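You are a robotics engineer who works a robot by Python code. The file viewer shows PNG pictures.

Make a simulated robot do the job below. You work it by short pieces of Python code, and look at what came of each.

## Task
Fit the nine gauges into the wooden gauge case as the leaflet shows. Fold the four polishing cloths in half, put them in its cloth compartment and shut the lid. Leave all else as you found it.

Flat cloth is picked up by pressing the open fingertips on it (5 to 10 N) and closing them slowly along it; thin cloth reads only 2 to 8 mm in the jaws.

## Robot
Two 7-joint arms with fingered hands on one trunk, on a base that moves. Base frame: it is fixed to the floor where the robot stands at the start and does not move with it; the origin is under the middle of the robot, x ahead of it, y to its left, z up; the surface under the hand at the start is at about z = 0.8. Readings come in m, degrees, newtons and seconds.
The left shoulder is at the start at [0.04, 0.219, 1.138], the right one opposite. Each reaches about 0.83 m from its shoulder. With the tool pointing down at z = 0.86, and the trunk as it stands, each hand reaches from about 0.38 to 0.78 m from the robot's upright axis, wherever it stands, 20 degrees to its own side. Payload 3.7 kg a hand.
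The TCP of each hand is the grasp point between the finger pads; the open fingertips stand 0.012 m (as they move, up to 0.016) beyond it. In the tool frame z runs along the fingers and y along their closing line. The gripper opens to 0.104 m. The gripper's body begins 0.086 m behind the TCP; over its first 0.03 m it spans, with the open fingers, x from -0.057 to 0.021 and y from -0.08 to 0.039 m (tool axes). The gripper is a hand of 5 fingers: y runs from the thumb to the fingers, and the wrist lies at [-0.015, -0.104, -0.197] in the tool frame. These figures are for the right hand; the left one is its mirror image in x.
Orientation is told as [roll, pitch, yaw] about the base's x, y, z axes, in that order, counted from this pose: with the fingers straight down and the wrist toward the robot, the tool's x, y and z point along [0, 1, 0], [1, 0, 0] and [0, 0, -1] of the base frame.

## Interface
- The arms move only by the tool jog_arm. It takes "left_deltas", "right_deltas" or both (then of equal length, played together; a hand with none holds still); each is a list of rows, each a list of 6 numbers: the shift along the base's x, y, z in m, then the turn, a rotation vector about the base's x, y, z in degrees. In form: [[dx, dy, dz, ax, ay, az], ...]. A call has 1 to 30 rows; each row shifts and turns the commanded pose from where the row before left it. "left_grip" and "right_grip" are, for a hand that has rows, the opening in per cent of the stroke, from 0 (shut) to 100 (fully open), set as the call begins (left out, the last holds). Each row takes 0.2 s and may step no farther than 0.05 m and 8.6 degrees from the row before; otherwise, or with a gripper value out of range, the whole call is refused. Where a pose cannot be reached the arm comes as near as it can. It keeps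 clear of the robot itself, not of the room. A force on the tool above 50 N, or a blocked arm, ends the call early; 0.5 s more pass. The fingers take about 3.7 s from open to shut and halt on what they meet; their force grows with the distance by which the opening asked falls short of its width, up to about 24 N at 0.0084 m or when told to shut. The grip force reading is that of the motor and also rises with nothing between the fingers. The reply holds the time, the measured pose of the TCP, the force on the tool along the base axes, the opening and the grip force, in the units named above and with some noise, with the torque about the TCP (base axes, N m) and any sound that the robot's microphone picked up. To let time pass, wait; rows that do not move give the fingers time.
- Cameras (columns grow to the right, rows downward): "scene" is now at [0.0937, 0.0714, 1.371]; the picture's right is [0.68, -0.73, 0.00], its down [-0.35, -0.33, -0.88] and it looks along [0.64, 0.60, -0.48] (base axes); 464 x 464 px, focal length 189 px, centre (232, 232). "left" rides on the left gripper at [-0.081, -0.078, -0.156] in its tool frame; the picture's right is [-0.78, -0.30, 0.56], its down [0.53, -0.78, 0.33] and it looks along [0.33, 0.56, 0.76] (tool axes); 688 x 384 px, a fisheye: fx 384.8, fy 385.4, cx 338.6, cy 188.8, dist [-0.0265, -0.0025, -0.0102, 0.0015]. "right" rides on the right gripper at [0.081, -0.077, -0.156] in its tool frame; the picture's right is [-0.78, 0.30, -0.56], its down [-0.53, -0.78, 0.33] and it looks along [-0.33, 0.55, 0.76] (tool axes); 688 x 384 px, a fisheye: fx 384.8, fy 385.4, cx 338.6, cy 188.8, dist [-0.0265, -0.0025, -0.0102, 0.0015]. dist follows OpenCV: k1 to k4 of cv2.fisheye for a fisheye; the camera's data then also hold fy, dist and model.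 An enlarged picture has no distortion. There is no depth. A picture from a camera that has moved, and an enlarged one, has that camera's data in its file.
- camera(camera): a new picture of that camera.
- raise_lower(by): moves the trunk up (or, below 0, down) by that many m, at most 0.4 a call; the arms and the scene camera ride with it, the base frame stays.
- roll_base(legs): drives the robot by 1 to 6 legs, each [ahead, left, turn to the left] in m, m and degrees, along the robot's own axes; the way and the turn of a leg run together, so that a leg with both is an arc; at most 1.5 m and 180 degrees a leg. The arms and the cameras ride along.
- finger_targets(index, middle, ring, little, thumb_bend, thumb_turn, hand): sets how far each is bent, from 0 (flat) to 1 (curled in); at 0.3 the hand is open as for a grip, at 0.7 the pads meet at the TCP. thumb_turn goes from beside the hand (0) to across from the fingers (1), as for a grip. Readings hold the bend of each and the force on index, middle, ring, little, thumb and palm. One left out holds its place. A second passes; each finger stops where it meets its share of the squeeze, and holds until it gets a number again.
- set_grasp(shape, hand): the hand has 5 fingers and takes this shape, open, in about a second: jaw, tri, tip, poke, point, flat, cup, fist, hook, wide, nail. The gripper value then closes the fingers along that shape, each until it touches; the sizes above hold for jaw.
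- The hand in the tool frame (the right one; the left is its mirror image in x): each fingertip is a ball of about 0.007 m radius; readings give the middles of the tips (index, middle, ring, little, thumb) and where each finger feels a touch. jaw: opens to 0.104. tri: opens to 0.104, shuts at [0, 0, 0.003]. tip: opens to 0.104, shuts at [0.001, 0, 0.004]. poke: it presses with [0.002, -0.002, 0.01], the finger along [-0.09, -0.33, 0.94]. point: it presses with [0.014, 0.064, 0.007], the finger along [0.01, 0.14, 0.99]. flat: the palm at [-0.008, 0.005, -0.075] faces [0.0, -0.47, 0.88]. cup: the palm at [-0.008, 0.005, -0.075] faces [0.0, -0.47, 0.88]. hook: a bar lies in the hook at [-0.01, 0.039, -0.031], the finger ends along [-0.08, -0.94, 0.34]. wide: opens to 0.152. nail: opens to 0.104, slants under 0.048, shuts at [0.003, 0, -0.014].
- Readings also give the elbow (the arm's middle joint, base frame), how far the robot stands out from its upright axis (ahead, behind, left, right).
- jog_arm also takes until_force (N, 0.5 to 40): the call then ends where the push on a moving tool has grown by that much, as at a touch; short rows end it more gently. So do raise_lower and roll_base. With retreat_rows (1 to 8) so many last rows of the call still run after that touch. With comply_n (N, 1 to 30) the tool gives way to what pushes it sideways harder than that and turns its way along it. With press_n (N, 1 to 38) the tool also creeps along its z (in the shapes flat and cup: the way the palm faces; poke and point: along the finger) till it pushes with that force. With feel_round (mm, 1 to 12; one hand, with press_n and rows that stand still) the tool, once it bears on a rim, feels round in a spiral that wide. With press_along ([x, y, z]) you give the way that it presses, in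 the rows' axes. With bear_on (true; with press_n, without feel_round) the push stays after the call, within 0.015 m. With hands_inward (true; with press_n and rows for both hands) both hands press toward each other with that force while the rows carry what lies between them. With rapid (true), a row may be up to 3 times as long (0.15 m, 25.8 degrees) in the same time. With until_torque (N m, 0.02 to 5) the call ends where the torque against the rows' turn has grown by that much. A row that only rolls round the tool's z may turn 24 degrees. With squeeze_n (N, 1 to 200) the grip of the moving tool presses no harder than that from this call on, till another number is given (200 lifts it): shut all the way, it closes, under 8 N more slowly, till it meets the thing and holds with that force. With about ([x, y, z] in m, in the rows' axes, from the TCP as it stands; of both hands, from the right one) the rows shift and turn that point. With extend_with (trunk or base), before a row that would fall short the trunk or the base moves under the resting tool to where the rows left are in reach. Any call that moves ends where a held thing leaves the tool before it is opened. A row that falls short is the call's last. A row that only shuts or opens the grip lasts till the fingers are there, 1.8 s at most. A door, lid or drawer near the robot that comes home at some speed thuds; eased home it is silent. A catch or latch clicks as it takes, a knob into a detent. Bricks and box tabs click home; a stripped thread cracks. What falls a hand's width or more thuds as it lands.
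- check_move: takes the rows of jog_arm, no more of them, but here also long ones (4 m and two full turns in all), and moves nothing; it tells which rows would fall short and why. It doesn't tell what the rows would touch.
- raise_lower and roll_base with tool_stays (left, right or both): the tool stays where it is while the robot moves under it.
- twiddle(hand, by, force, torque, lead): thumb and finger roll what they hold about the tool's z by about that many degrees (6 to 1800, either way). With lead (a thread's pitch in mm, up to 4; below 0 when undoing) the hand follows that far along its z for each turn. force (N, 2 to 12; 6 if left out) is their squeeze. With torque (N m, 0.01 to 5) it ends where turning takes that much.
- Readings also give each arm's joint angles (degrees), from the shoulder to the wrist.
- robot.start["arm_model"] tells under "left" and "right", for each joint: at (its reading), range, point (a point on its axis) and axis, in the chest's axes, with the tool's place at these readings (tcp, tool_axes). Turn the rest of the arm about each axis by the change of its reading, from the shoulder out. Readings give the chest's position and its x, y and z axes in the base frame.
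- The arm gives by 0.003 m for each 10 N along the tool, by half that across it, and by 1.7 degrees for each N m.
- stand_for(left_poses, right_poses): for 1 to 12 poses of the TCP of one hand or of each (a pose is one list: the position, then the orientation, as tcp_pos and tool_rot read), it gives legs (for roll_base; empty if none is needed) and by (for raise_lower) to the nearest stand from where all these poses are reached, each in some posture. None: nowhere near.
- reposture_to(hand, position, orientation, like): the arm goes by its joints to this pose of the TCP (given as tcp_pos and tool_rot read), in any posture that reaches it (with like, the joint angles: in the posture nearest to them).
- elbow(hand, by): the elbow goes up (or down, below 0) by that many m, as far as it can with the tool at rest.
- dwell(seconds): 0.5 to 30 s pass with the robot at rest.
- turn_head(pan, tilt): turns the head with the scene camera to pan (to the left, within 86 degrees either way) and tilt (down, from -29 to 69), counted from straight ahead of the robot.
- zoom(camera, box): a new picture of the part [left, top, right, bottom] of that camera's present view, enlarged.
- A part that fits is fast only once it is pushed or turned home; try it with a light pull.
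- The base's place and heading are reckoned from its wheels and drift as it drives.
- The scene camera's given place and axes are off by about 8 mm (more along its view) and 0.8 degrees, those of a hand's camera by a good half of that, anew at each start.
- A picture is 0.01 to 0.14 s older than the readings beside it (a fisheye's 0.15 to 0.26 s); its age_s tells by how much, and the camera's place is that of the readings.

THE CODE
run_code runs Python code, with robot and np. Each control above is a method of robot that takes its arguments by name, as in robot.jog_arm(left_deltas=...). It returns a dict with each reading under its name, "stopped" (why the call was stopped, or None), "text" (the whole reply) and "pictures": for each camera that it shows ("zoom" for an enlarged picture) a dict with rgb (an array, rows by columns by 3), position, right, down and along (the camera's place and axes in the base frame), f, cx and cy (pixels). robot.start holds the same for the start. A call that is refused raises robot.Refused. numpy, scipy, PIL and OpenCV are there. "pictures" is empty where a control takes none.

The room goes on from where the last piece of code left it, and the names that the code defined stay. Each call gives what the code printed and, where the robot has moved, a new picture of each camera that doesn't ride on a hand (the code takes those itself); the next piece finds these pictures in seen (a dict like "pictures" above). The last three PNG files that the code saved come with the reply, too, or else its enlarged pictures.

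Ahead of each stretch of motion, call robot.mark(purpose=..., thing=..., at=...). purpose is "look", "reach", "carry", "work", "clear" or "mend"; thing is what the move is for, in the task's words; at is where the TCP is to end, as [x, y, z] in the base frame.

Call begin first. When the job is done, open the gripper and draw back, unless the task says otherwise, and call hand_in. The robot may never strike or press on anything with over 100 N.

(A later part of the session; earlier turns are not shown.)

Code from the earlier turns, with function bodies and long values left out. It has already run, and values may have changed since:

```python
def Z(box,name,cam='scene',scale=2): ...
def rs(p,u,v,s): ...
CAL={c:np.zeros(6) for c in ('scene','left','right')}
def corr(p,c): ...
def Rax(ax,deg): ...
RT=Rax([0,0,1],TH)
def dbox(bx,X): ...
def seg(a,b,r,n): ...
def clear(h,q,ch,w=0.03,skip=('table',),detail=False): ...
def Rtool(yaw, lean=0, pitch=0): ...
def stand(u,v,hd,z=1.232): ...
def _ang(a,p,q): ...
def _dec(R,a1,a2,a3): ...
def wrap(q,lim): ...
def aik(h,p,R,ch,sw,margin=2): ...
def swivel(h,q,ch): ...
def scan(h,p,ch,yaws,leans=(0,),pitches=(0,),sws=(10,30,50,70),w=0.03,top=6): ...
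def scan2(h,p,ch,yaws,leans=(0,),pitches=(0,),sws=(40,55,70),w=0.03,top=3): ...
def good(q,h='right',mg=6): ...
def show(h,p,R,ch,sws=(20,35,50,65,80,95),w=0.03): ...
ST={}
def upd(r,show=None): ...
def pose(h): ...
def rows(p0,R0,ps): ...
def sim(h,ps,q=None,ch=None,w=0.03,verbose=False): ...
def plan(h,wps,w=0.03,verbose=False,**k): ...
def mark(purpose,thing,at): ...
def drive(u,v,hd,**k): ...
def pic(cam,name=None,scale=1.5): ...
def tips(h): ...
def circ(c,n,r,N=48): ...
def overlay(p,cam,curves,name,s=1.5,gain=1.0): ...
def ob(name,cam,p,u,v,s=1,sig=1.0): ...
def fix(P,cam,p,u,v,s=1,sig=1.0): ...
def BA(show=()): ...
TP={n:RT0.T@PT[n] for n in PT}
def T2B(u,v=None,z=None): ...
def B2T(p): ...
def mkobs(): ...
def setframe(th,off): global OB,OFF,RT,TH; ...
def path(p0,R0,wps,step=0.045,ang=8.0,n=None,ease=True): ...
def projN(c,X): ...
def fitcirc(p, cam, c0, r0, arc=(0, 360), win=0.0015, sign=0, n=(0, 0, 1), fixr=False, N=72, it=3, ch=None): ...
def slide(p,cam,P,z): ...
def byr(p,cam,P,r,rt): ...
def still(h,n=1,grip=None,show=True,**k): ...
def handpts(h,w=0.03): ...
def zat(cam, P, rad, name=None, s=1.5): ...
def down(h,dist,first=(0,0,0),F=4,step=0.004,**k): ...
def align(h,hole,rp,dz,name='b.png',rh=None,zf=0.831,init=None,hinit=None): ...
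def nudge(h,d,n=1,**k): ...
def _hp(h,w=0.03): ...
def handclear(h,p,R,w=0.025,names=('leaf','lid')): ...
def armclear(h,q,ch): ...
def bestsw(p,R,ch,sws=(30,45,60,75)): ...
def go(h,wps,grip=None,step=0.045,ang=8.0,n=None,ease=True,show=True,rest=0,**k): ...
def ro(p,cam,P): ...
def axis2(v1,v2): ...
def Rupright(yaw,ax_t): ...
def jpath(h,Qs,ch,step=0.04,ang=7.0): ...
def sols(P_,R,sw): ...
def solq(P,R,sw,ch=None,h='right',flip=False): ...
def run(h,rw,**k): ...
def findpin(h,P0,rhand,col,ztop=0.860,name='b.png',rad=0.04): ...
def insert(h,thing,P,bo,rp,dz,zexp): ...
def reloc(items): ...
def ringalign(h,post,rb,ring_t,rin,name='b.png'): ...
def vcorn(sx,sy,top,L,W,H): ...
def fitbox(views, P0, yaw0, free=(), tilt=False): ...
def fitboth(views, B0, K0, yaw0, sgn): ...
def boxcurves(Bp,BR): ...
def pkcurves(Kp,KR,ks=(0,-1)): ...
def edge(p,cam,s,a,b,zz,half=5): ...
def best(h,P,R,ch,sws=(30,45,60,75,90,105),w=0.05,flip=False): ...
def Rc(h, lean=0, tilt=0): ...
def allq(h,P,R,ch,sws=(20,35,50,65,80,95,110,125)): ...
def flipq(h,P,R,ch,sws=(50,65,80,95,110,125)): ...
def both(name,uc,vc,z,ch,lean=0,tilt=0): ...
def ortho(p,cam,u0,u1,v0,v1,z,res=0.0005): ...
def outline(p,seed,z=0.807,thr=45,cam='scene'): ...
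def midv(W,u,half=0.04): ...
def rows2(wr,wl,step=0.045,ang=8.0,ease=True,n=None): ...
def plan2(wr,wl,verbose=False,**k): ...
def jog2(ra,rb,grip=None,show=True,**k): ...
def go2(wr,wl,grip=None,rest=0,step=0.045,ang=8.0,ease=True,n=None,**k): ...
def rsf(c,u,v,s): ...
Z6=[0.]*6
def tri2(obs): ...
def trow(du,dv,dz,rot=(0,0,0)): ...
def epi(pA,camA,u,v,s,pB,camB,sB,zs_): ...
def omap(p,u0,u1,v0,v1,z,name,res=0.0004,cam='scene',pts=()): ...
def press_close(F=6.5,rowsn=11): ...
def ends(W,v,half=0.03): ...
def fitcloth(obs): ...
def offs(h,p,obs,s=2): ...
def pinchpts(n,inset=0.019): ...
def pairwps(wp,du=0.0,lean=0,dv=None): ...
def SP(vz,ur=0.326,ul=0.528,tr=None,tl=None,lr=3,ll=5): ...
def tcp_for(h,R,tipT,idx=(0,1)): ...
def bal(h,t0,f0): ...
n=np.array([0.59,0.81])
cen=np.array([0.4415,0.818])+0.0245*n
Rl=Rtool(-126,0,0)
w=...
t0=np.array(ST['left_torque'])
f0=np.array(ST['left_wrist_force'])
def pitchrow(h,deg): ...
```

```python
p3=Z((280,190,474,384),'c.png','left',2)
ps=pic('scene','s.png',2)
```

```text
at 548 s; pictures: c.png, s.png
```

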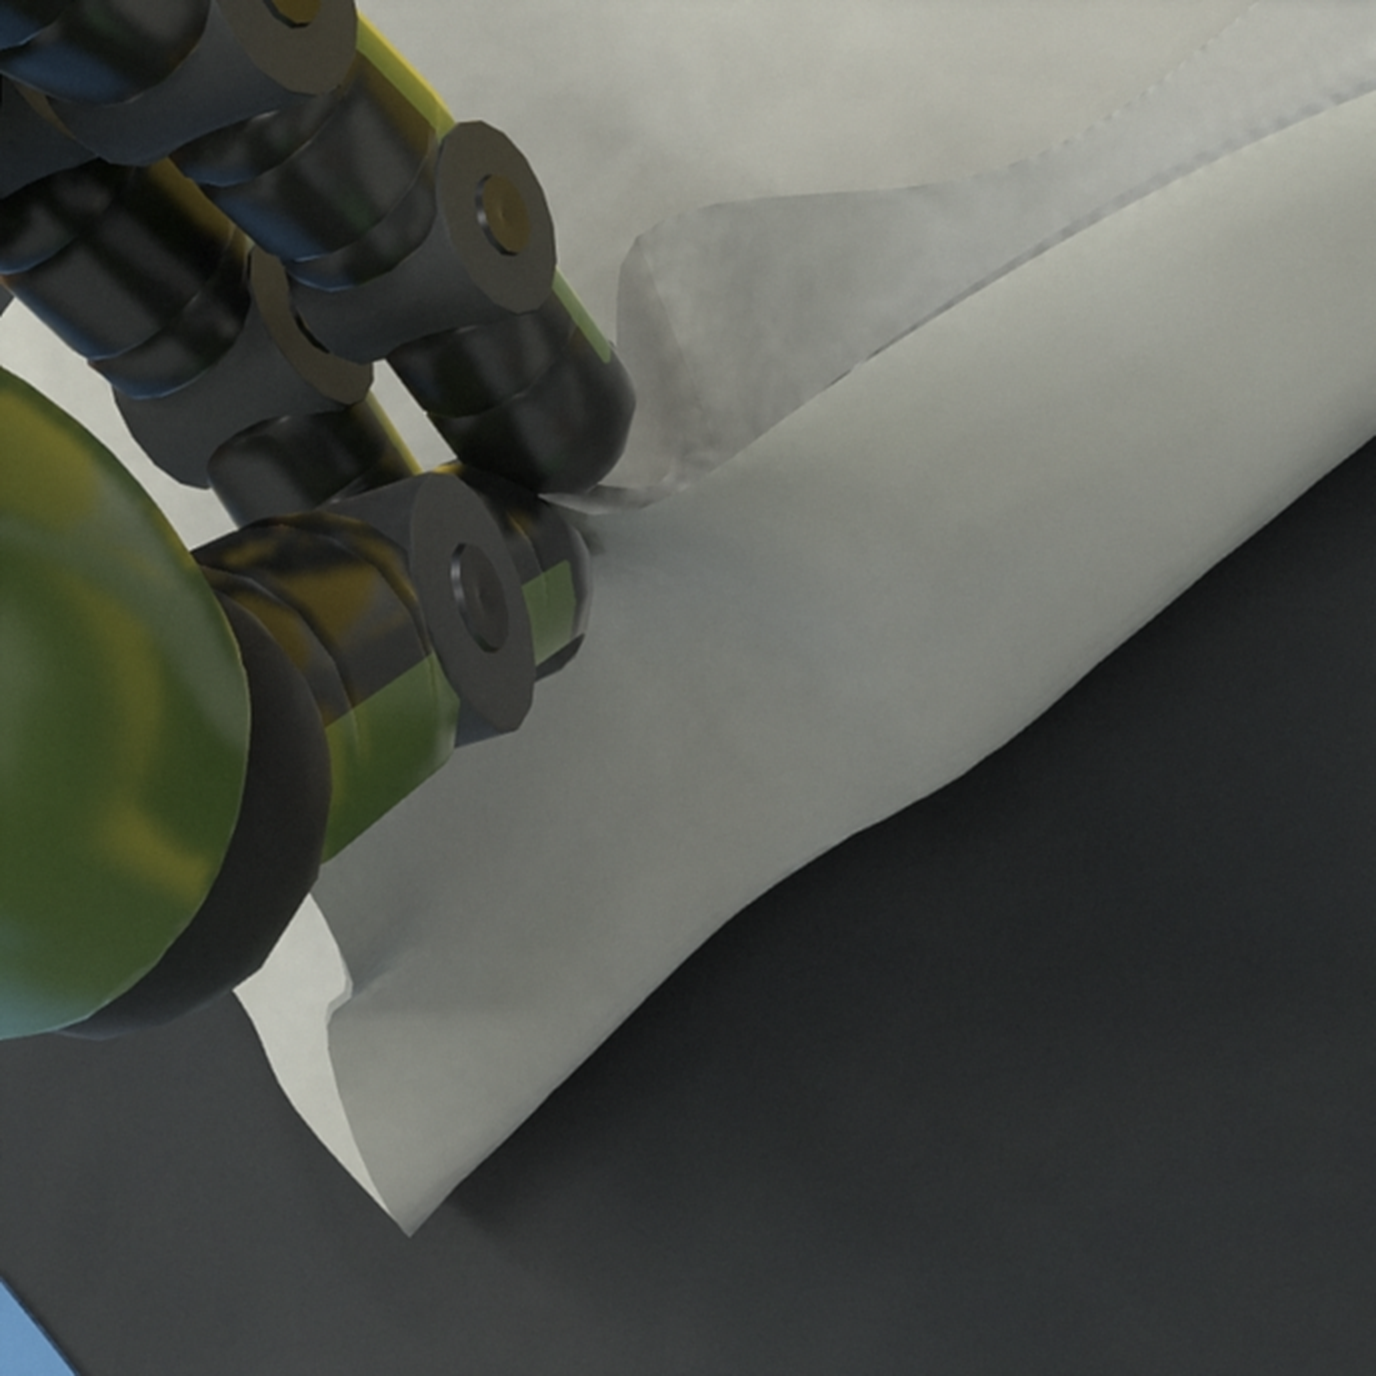

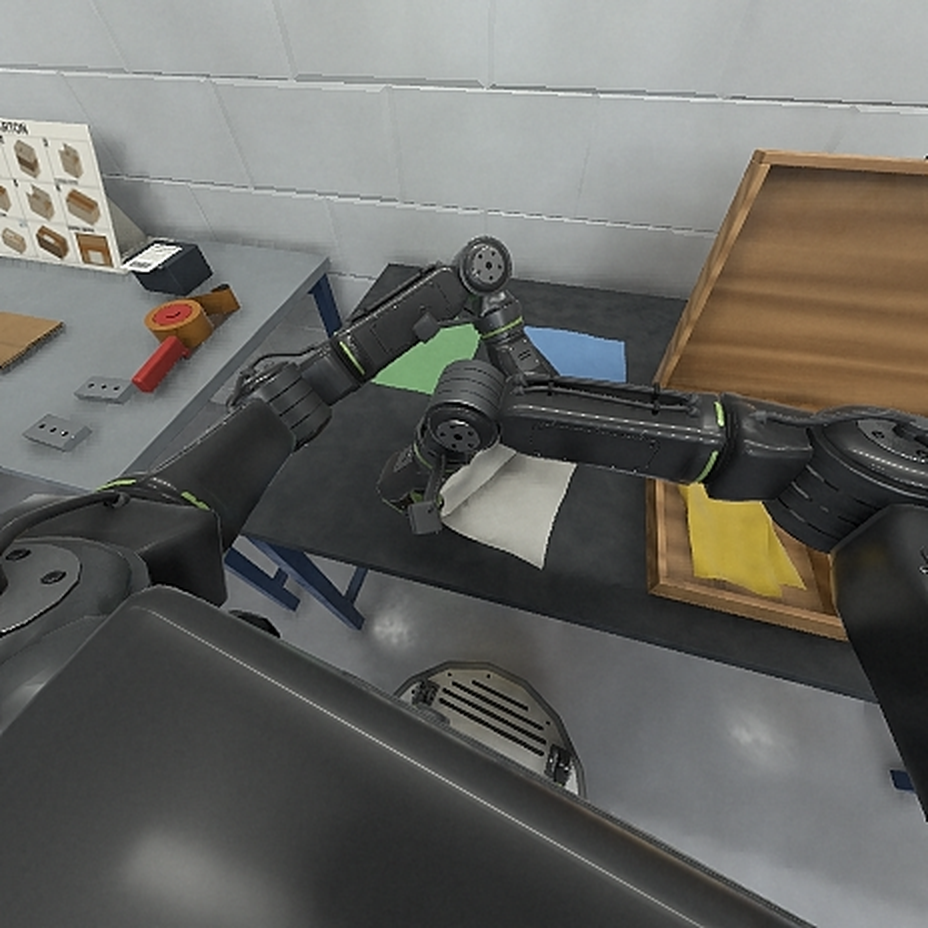

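```python
wr=[(T2B(0.296,0.905,0.89),Rc('right',2,-8)),(T2B(0.3,0.84,0.98),Rc('right',2,0)),(T2B(0.305,0.74,1.072),Rc('right',2,6))]
wl=[(T2B(0.481,0.865,0.90),Rtool(-112)),(T2B(0.492,0.835,0.982),Rtool(-102,-2,-4)),(T2B(0.496,0.768,1.07),Rax([0,0,1],0)@Rc('left',4,-10))]
ra,rb,a,b=rows2(wr,wl,step=0.03)
print([round(np.linalg.norm(x[0]-y[0]),3) for x,y in zip(a,b)])
plan2(wr,wl,step=0.03)
mark('mend','white polishing cloth',T2B(0.305,0.74,1.072))
r=go2(wr,wl,step=0.03,rest=1)
pr=pic('right','r.png',2)
pl=pic('left','l.png',2)
ps=pic('scene','s.png',2)
```

```text
[np.float64(0.189), np.float64(0.189), np.float64(0.19), np.float64(0.191), np.float64(0.192), np.float64(0.192), np.float64(0.192), np.float64(0.192), np.float64(0.193), np.float64(0.193), np.float64(0.193), np.float64(0.193)]
sim worst (np.float64(0.213), 'table/arm', 0) err 0.0 end q [ 90.  36. -62. 113. 114. -75. -19.] sw 108 rows 12
sim worst (np.float64(0.125), 'table/arm', 0) err 0.0002 end q [ 77.  24. -41.  83.  89. -87. -28.] sw 132 rows 12
every row is in reach
left fingertips at the last pose, as now bent (base frame): [[0.374, 0.851, 1.067], [0.391, 0.856, 1.067], [0.399, 0.876, 1.136], [0.41, 0.881, 1.141], [0.381, 0.861, 1.067]]
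right fingertips at the last pose, as now bent (base frame): [[0.192, 0.797, 1.068], [0.207, 0.801, 1.067], [0.222, 0.788, 1.138], [0.234, 0.79, 1.143], [0.199, 0.789, 1.068]]
right T [0.3046 0.7382 1.0727] rot [-1.8, -6.1, 99.3] F [-0.2, 0.1, 0.1] w 0.0 gf 19.8 ff [0.1, 0.0, 0.0, 0.0, 0.0, 0.0] q [89.3, 35.8, -60.4, 113.3, 114.0, -75.3, -18.7] sw 109
left T [0.4966 0.7688 1.0695] rot [4.0, -9.9, -80.9] F [-0.3, 0.3, 2.1] w 0.0 gf 23.8 ff [0.0, 0.0, 0.0, 0.1, 0.0, 0.0] q [77.1, 23.5, -41.4, 83.0, 89.6, -87.2, -28.0] sw 132
>> None ["left joints allow a turn about the tool's z of: [70.0, -210.0]", "right joints allow a turn about the tool's z of: [220.0, -150.0]"]
at 551 s; pictures: scene, r.png, l.png, s.png
```

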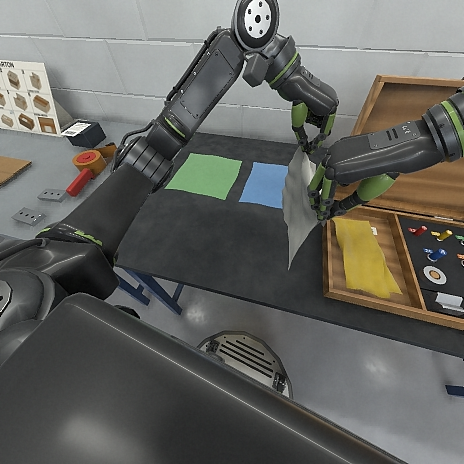

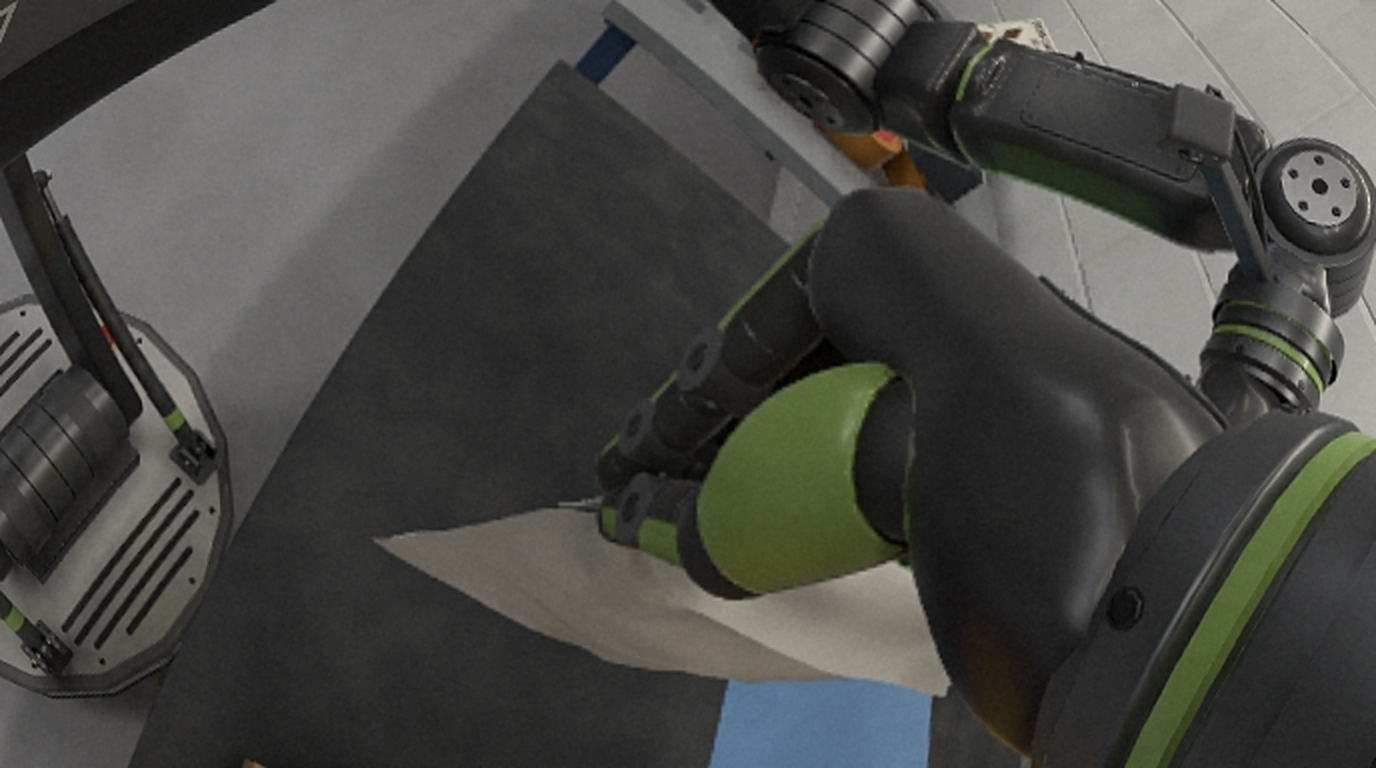

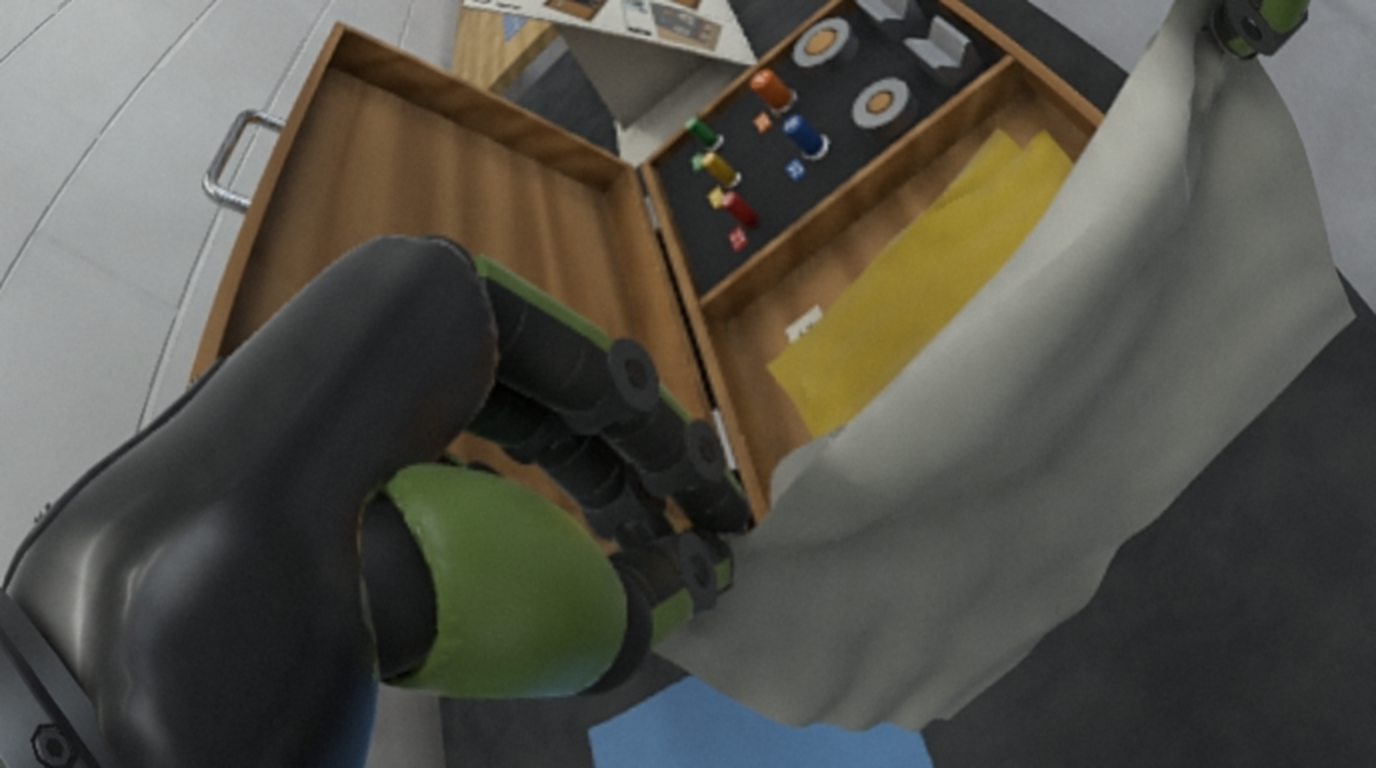

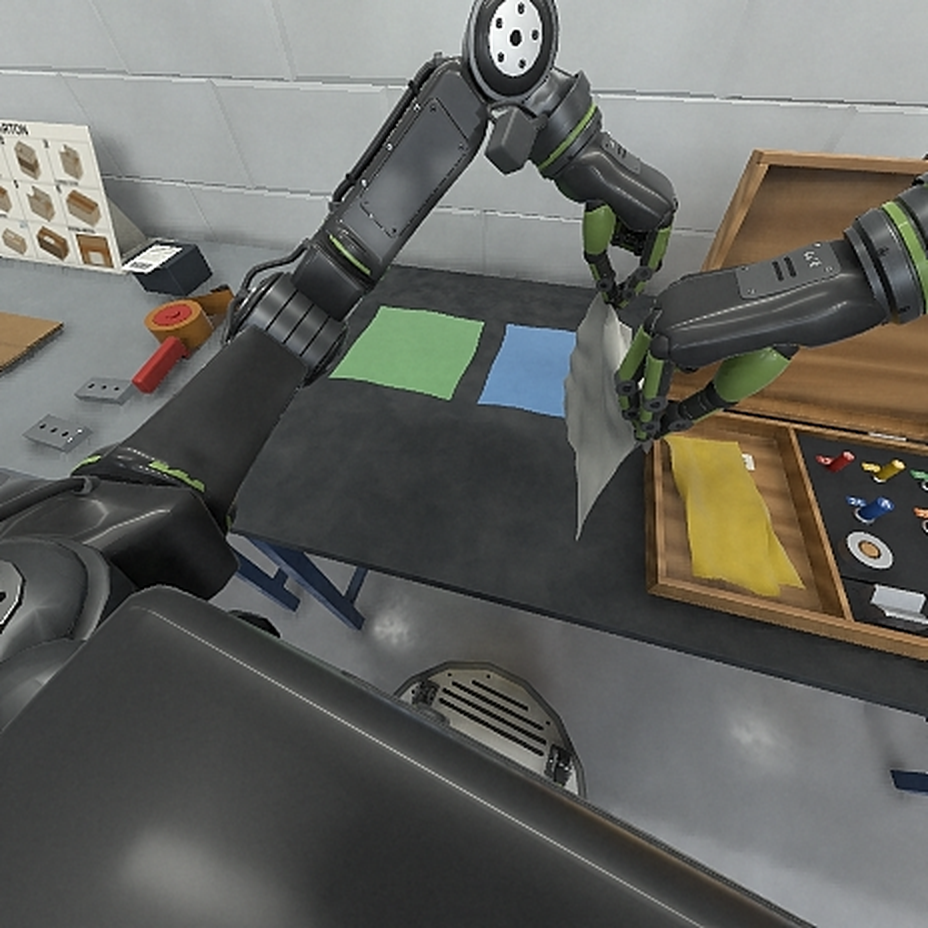

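```python
zy=zat('scene',T2B(0.43,0.535,0.82),0.15,'b.png',2)
omap(zy,0.26,0.62,0.42,0.66,0.818,'m.png')
p3=Z((370,40,570,240),'c.png','left',2)
print(tri2([(ps,'scene',578,540,2),(pr,'right',373,540,2),(pl,'left',1355,317,2)]))
```

```text
(array([0.2775, 0.7544, 0.8977]), np.float64(4.2))
at 551 s; pictures: b.png, m.png, c.png
```

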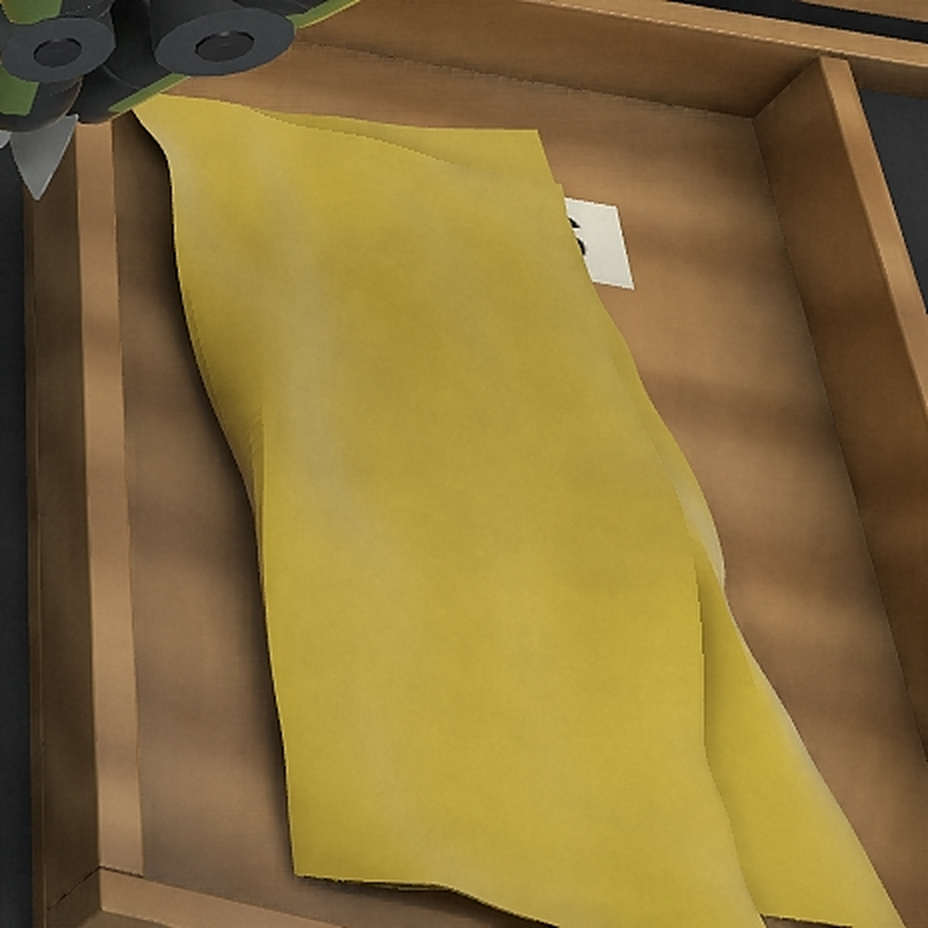

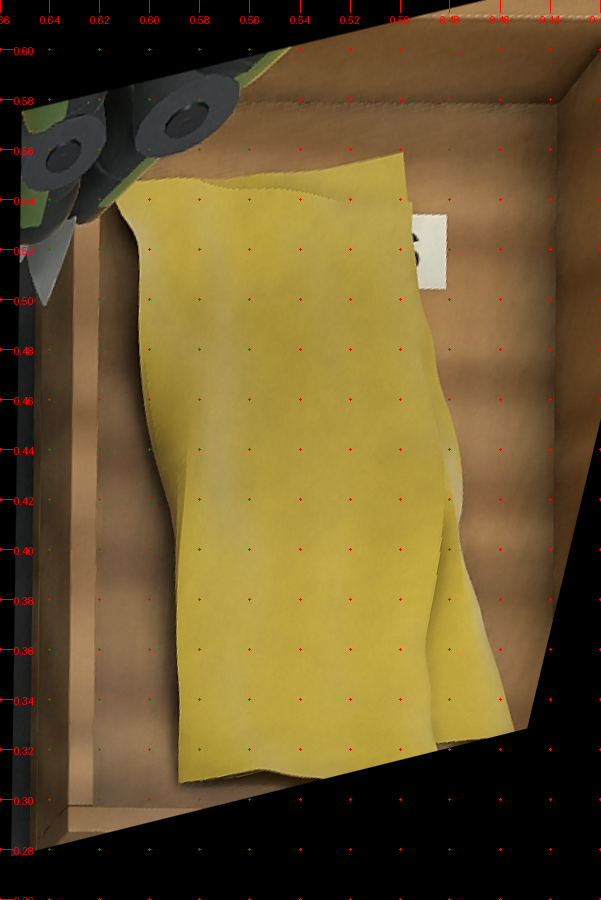

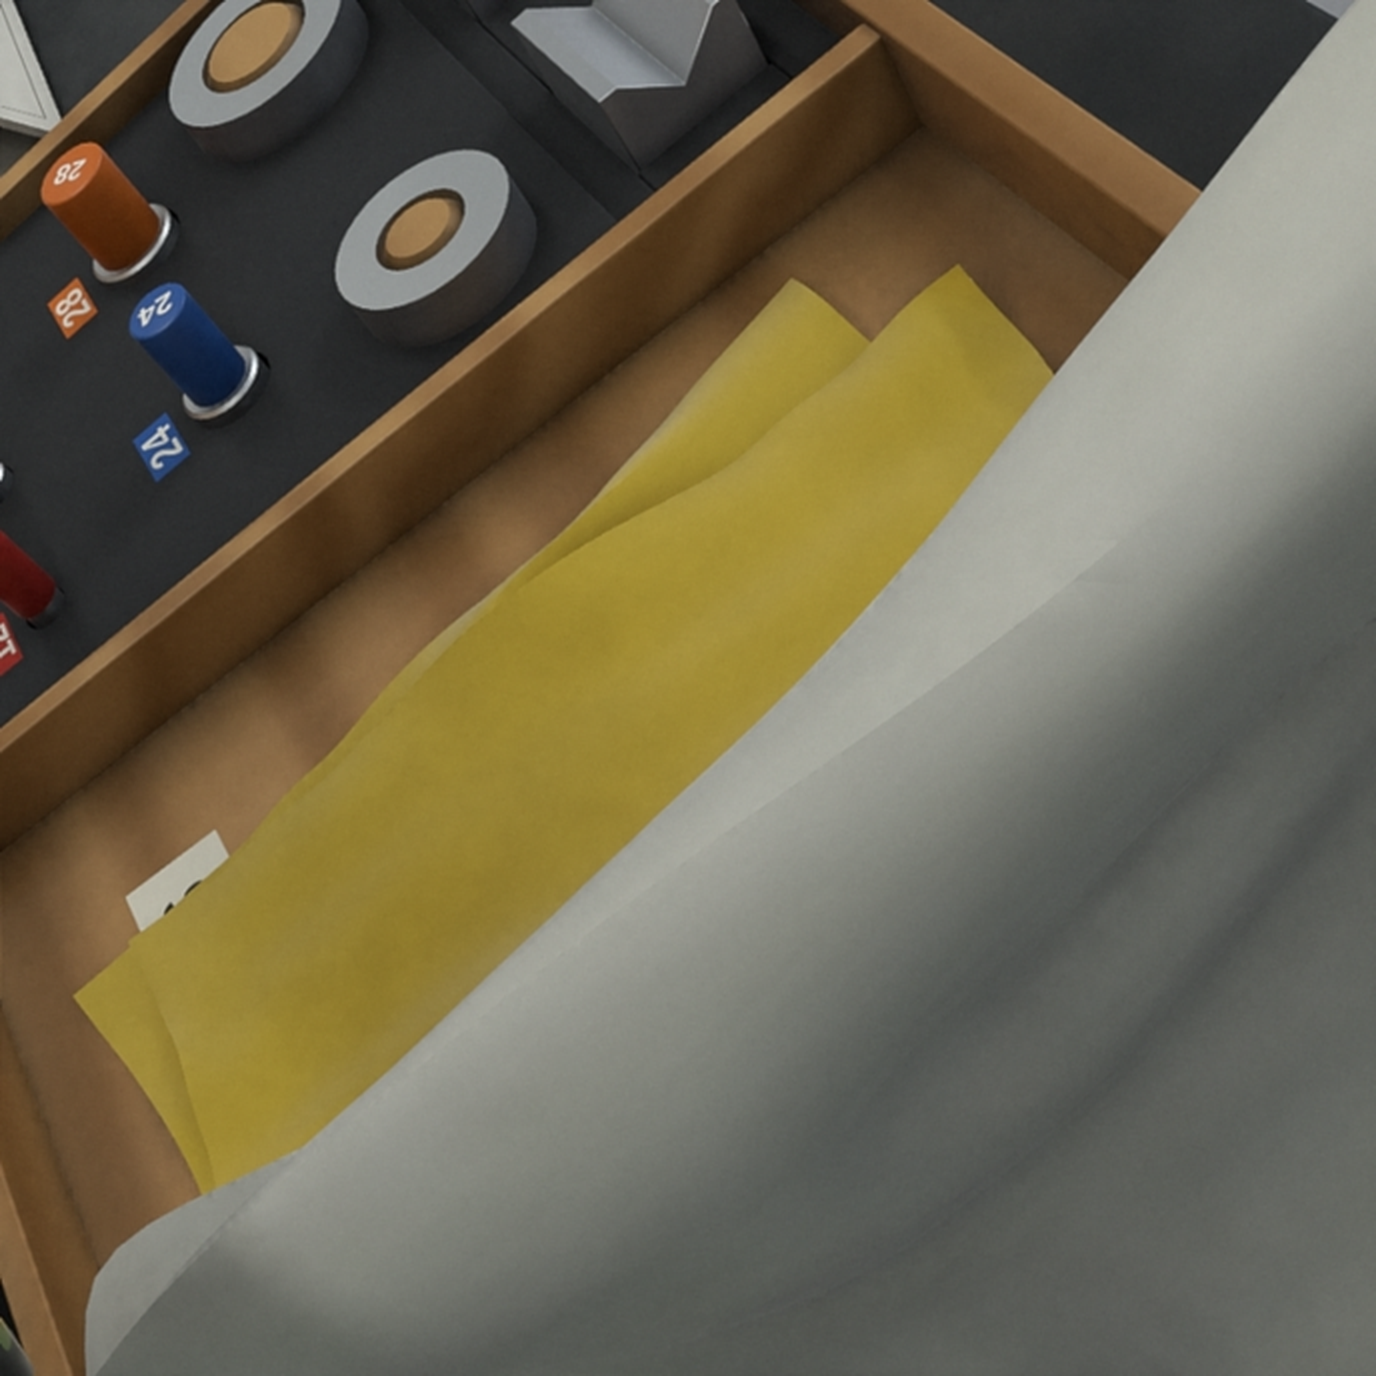

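```python
mark('carry','white polishing cloth',T2B(0.33,0.55,1.072))
drive(0.005,0.68,-19)
print(B2T(pose('right')[0]),B2T(pose('left')[0]),ST['right_wrist_force'],ST['left_wrist_force'])
robot.dwell(seconds=0.8) if False else None
pr=pic('right','r.png',2)
pl=pic('left','l.png',2)
ps=pic('scene',None)
p2=Z((235,120,435,320),'b.png','scene',2)
print(TP)
```

```text
base [0.0119 0.6769] -18.757647505481554 t 553.3
[0.3281 0.5524 1.0725] [0.5224 0.5526 1.0697] [-0.5, -0.1, 0.3] [-0.4, 0.4, 1.7]
{'caseBR': array([0.5949, 0.2136, 0.8425]), 'caseFR': array([0.2753, 0.2142, 0.8192]), 'h12': array([0.5229, 0.3893, 0.8297]), 'h16': array([0.5218, 0.3268, 0.8305]), 'h20': array([0.5209, 0.263 , 0.8314]), 'h24': array([0.4471, 0.3678, 0.8302]), 'h28': array([0.4461, 0.2835, 0.8313]), 'leafLL': array([0.4462, 0.1641, 0.8107]), 'leafLR': array([ 0.444 , -0.2839,  0.7291]), 'leafUL': array([0.5956, 0.1489, 1.0697]), 'leafUR': array([ 0.5512, -0.2646,  1.0713]), 'lidBRi': array([0.599 , 0.2132, 0.8486]), 'lidBRo': array([0.6386, 0.2119, 0.844 ]), 'lidTRi': array([0.6522, 0.2126, 1.1627]), 'lidTRo': array([0.6957, 0.2131, 1.1543]), 'oraT': array([ 0.3485, -0.1825,  0.8616]), 'postB': array([0.386 , 0.2665, 0.8485]), 'redT': array([ 0.7566, -0.1402,  0.8581]), 'ring1': array([0.3127, 0.1139, 0.8214]), 'tabFR': array([ 0.995 , -0.3115,  0.8034]), 'yelT': array([0.6811, 0.2051, 0.863 ]), 'blueT': array([ 0.7494, -0.2219,  0.8587]), 'greenT': array([ 0.6989, -0.2183,  0.8594]), 'V2': array([0.745, 0.155, 0.84 ]), 'foot': array([0.6374, 0.1442, 0.8089]), 'ring2': array([0.699, 0.034, 0.82 ]), 'V1': array([ 0.28 , -0.069,  0.84 ]), 'postS': array([0.3845, 0.3862, 0.8485]), 'pkL': array([0.3187, 0.3728, 0.825 ]), 'pkR': array([0.3181, 0.2783, 0.825 ]), 'caseFL': array([0.2783, 0.6477, 0.843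 ]), 'divF': array([0.2867, 0.4335, 0.843 ]), 'caseBL': array([0.5974, 0.6426, 0.843 ])}
at 556 s; pictures: scene, r.png, l.png, b.png
```

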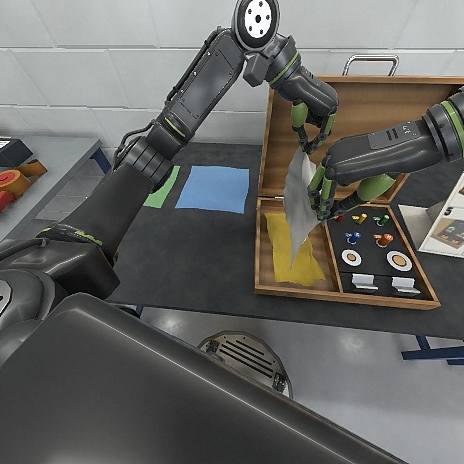

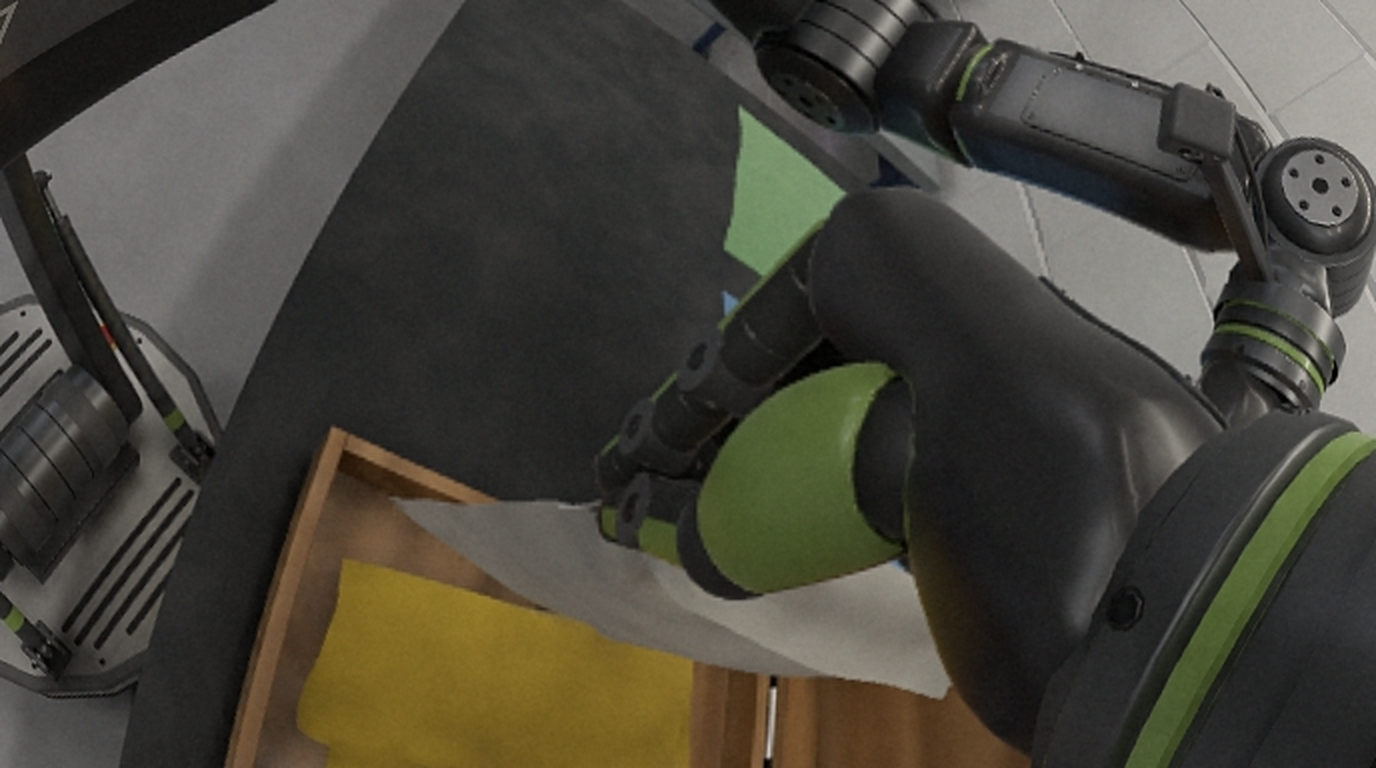

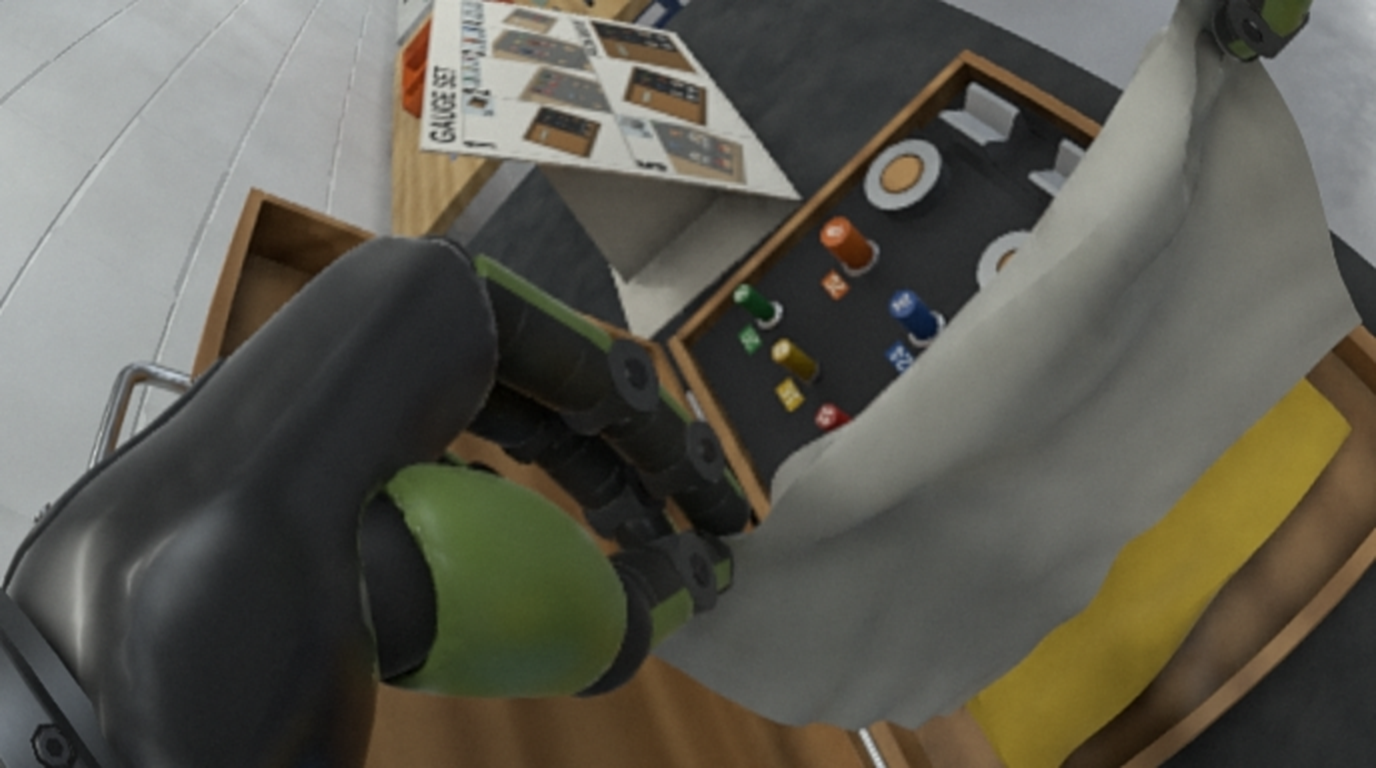

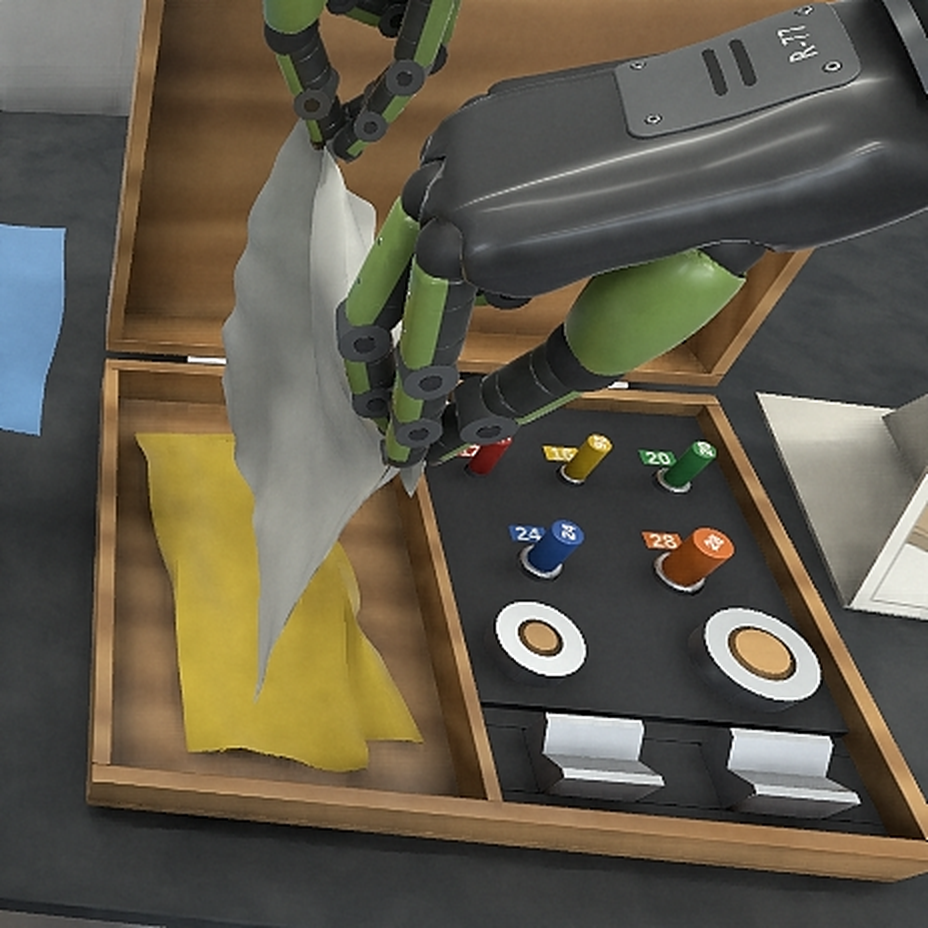

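```python
reloc([('postB','scene',p2,762,653,2),('postS','scene',p2,539,637,2),('caseFL','scene',p2,89,765,2),('divF','scene',p2,486,799,2),('caseBL','scene',p2,110,360,2)])
print(B2T(pose('right')[0]),B2T(pose('left')[0]))
pr=pic('right','r.png',2)
pl=pic('left','l.png',2)
p2=Z((255,130,395,290),'b.png','scene',2)
```

```text
frame [8.4943 0.0118 0.0237] was 9.557647505481555 [0.0202 0.0179] res mm [0.6 2.2 5.  2.5 4.2]
base [0.0067 0.67  ] -17.694291657511194
[0.3252 0.5515 1.0725] [0.5195 0.5552 1.0697]
at 556 s; pictures: r.png, l.png, b.png
```

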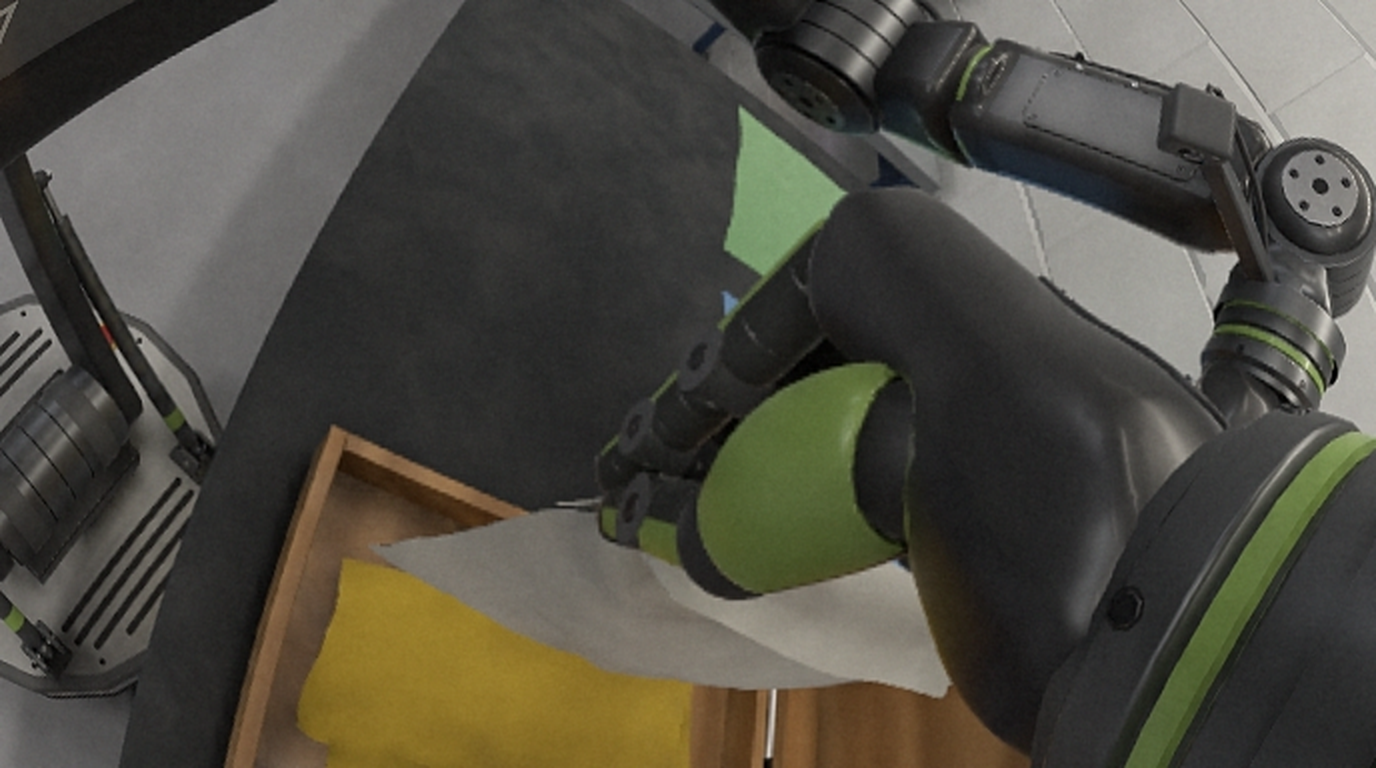

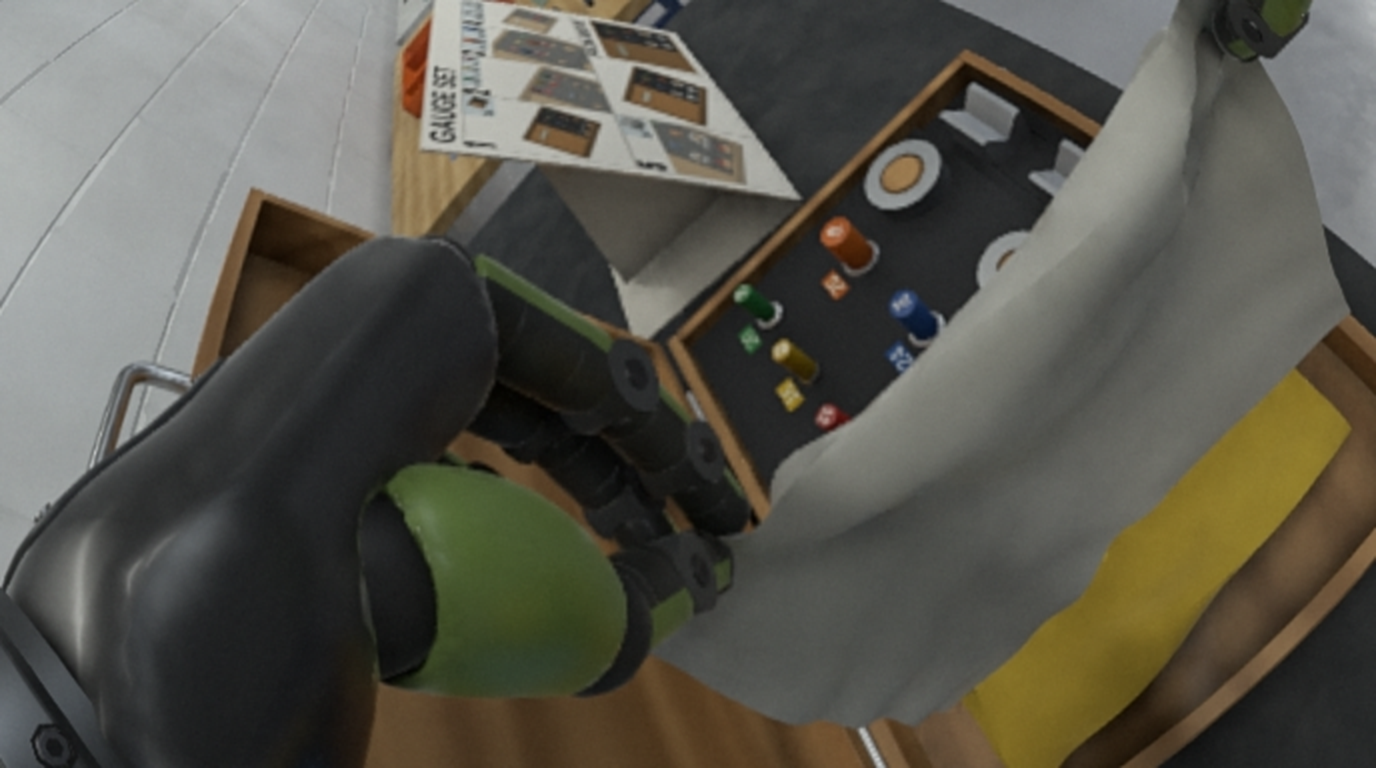

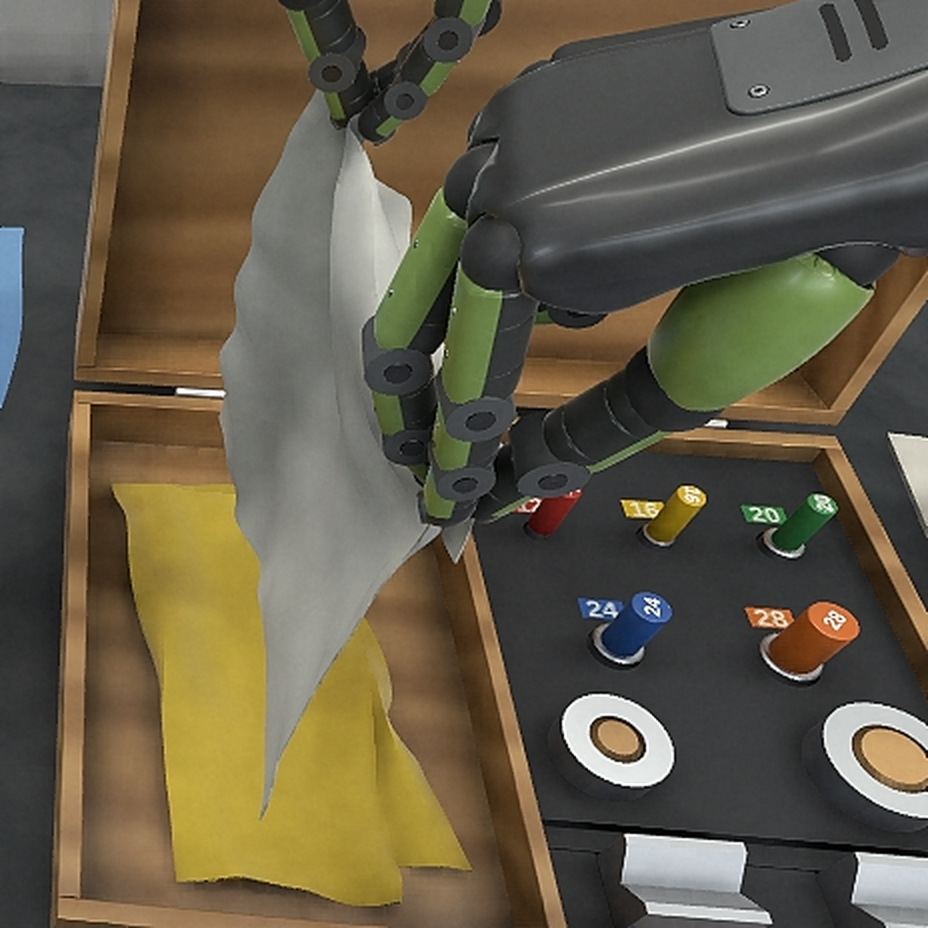

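```python
print(tri2([(p2,'scene',262,820,2),(pr,'right',372,548,2),(pl,'left',1350,313,2)]))
for a in [(220,355),(221,420),(234,485),(238,528)]:
    print(a,[tri2([(p2,'scene',*a,2),(pl,'left',*b,2)]) for b in [(912,725),(965,695),(1085,592)]])
c=corr(pr,CAL['right'])
for n,a in [('hem',(610,670)),('b',(750,690))]:
    o,d=rs(c,*a,2);o=B2T(o);d=RT.T@d
    print(n,[ (o+d*(v-o[1])/d[1]).round(3).tolist() for v in (0.55,0.565,0.58)])
```

```text
(array([0.3013, 0.5676, 0.8982]), np.float64(5.2))
(220, 355) [(array([0.5416, 0.5813, 0.9222]), np.float64(6.2)), (array([0.5112, 0.5896, 0.9488]), np.float64(10.2)), (array([0.4568, 0.6008, 0.9974]), np.float64(9.5))]
(221, 420) [(array([0.565 , 0.5637, 0.8542]), np.float64(1.4)), (array([0.5257, 0.5751, 0.8927]), np.float64(5.3)), (array([0.4587, 0.5907, 0.9597]), np.float64(4.3))]
(234, 485) [(array([0.596 , 0.5373, 0.7655]), np.float64(3.3)), (array([0.5444, 0.554 , 0.8224]), np.float64(7.3)), (array([0.4612, 0.5767, 0.9154]), np.float64(6.5))]
(238, 528) [(array([0.6213, 0.5171, 0.6924]), np.float64(2.2)), (array([0.559 , 0.5385, 0.7666]), np.float64(6.1)), (array([0.4629, 0.5672, 0.8825]), np.float64(5.3))]
hem [[0.431, 0.55, 0.899], [0.464, 0.565, 0.845], [0.498, 0.58, 0.79]]
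b [[0.492, 0.55, 0.935], [0.536, 0.565, 0.886], [0.579, 0.58, 0.838]]
at 556 s; pictures: none, as the robot has not moved
```

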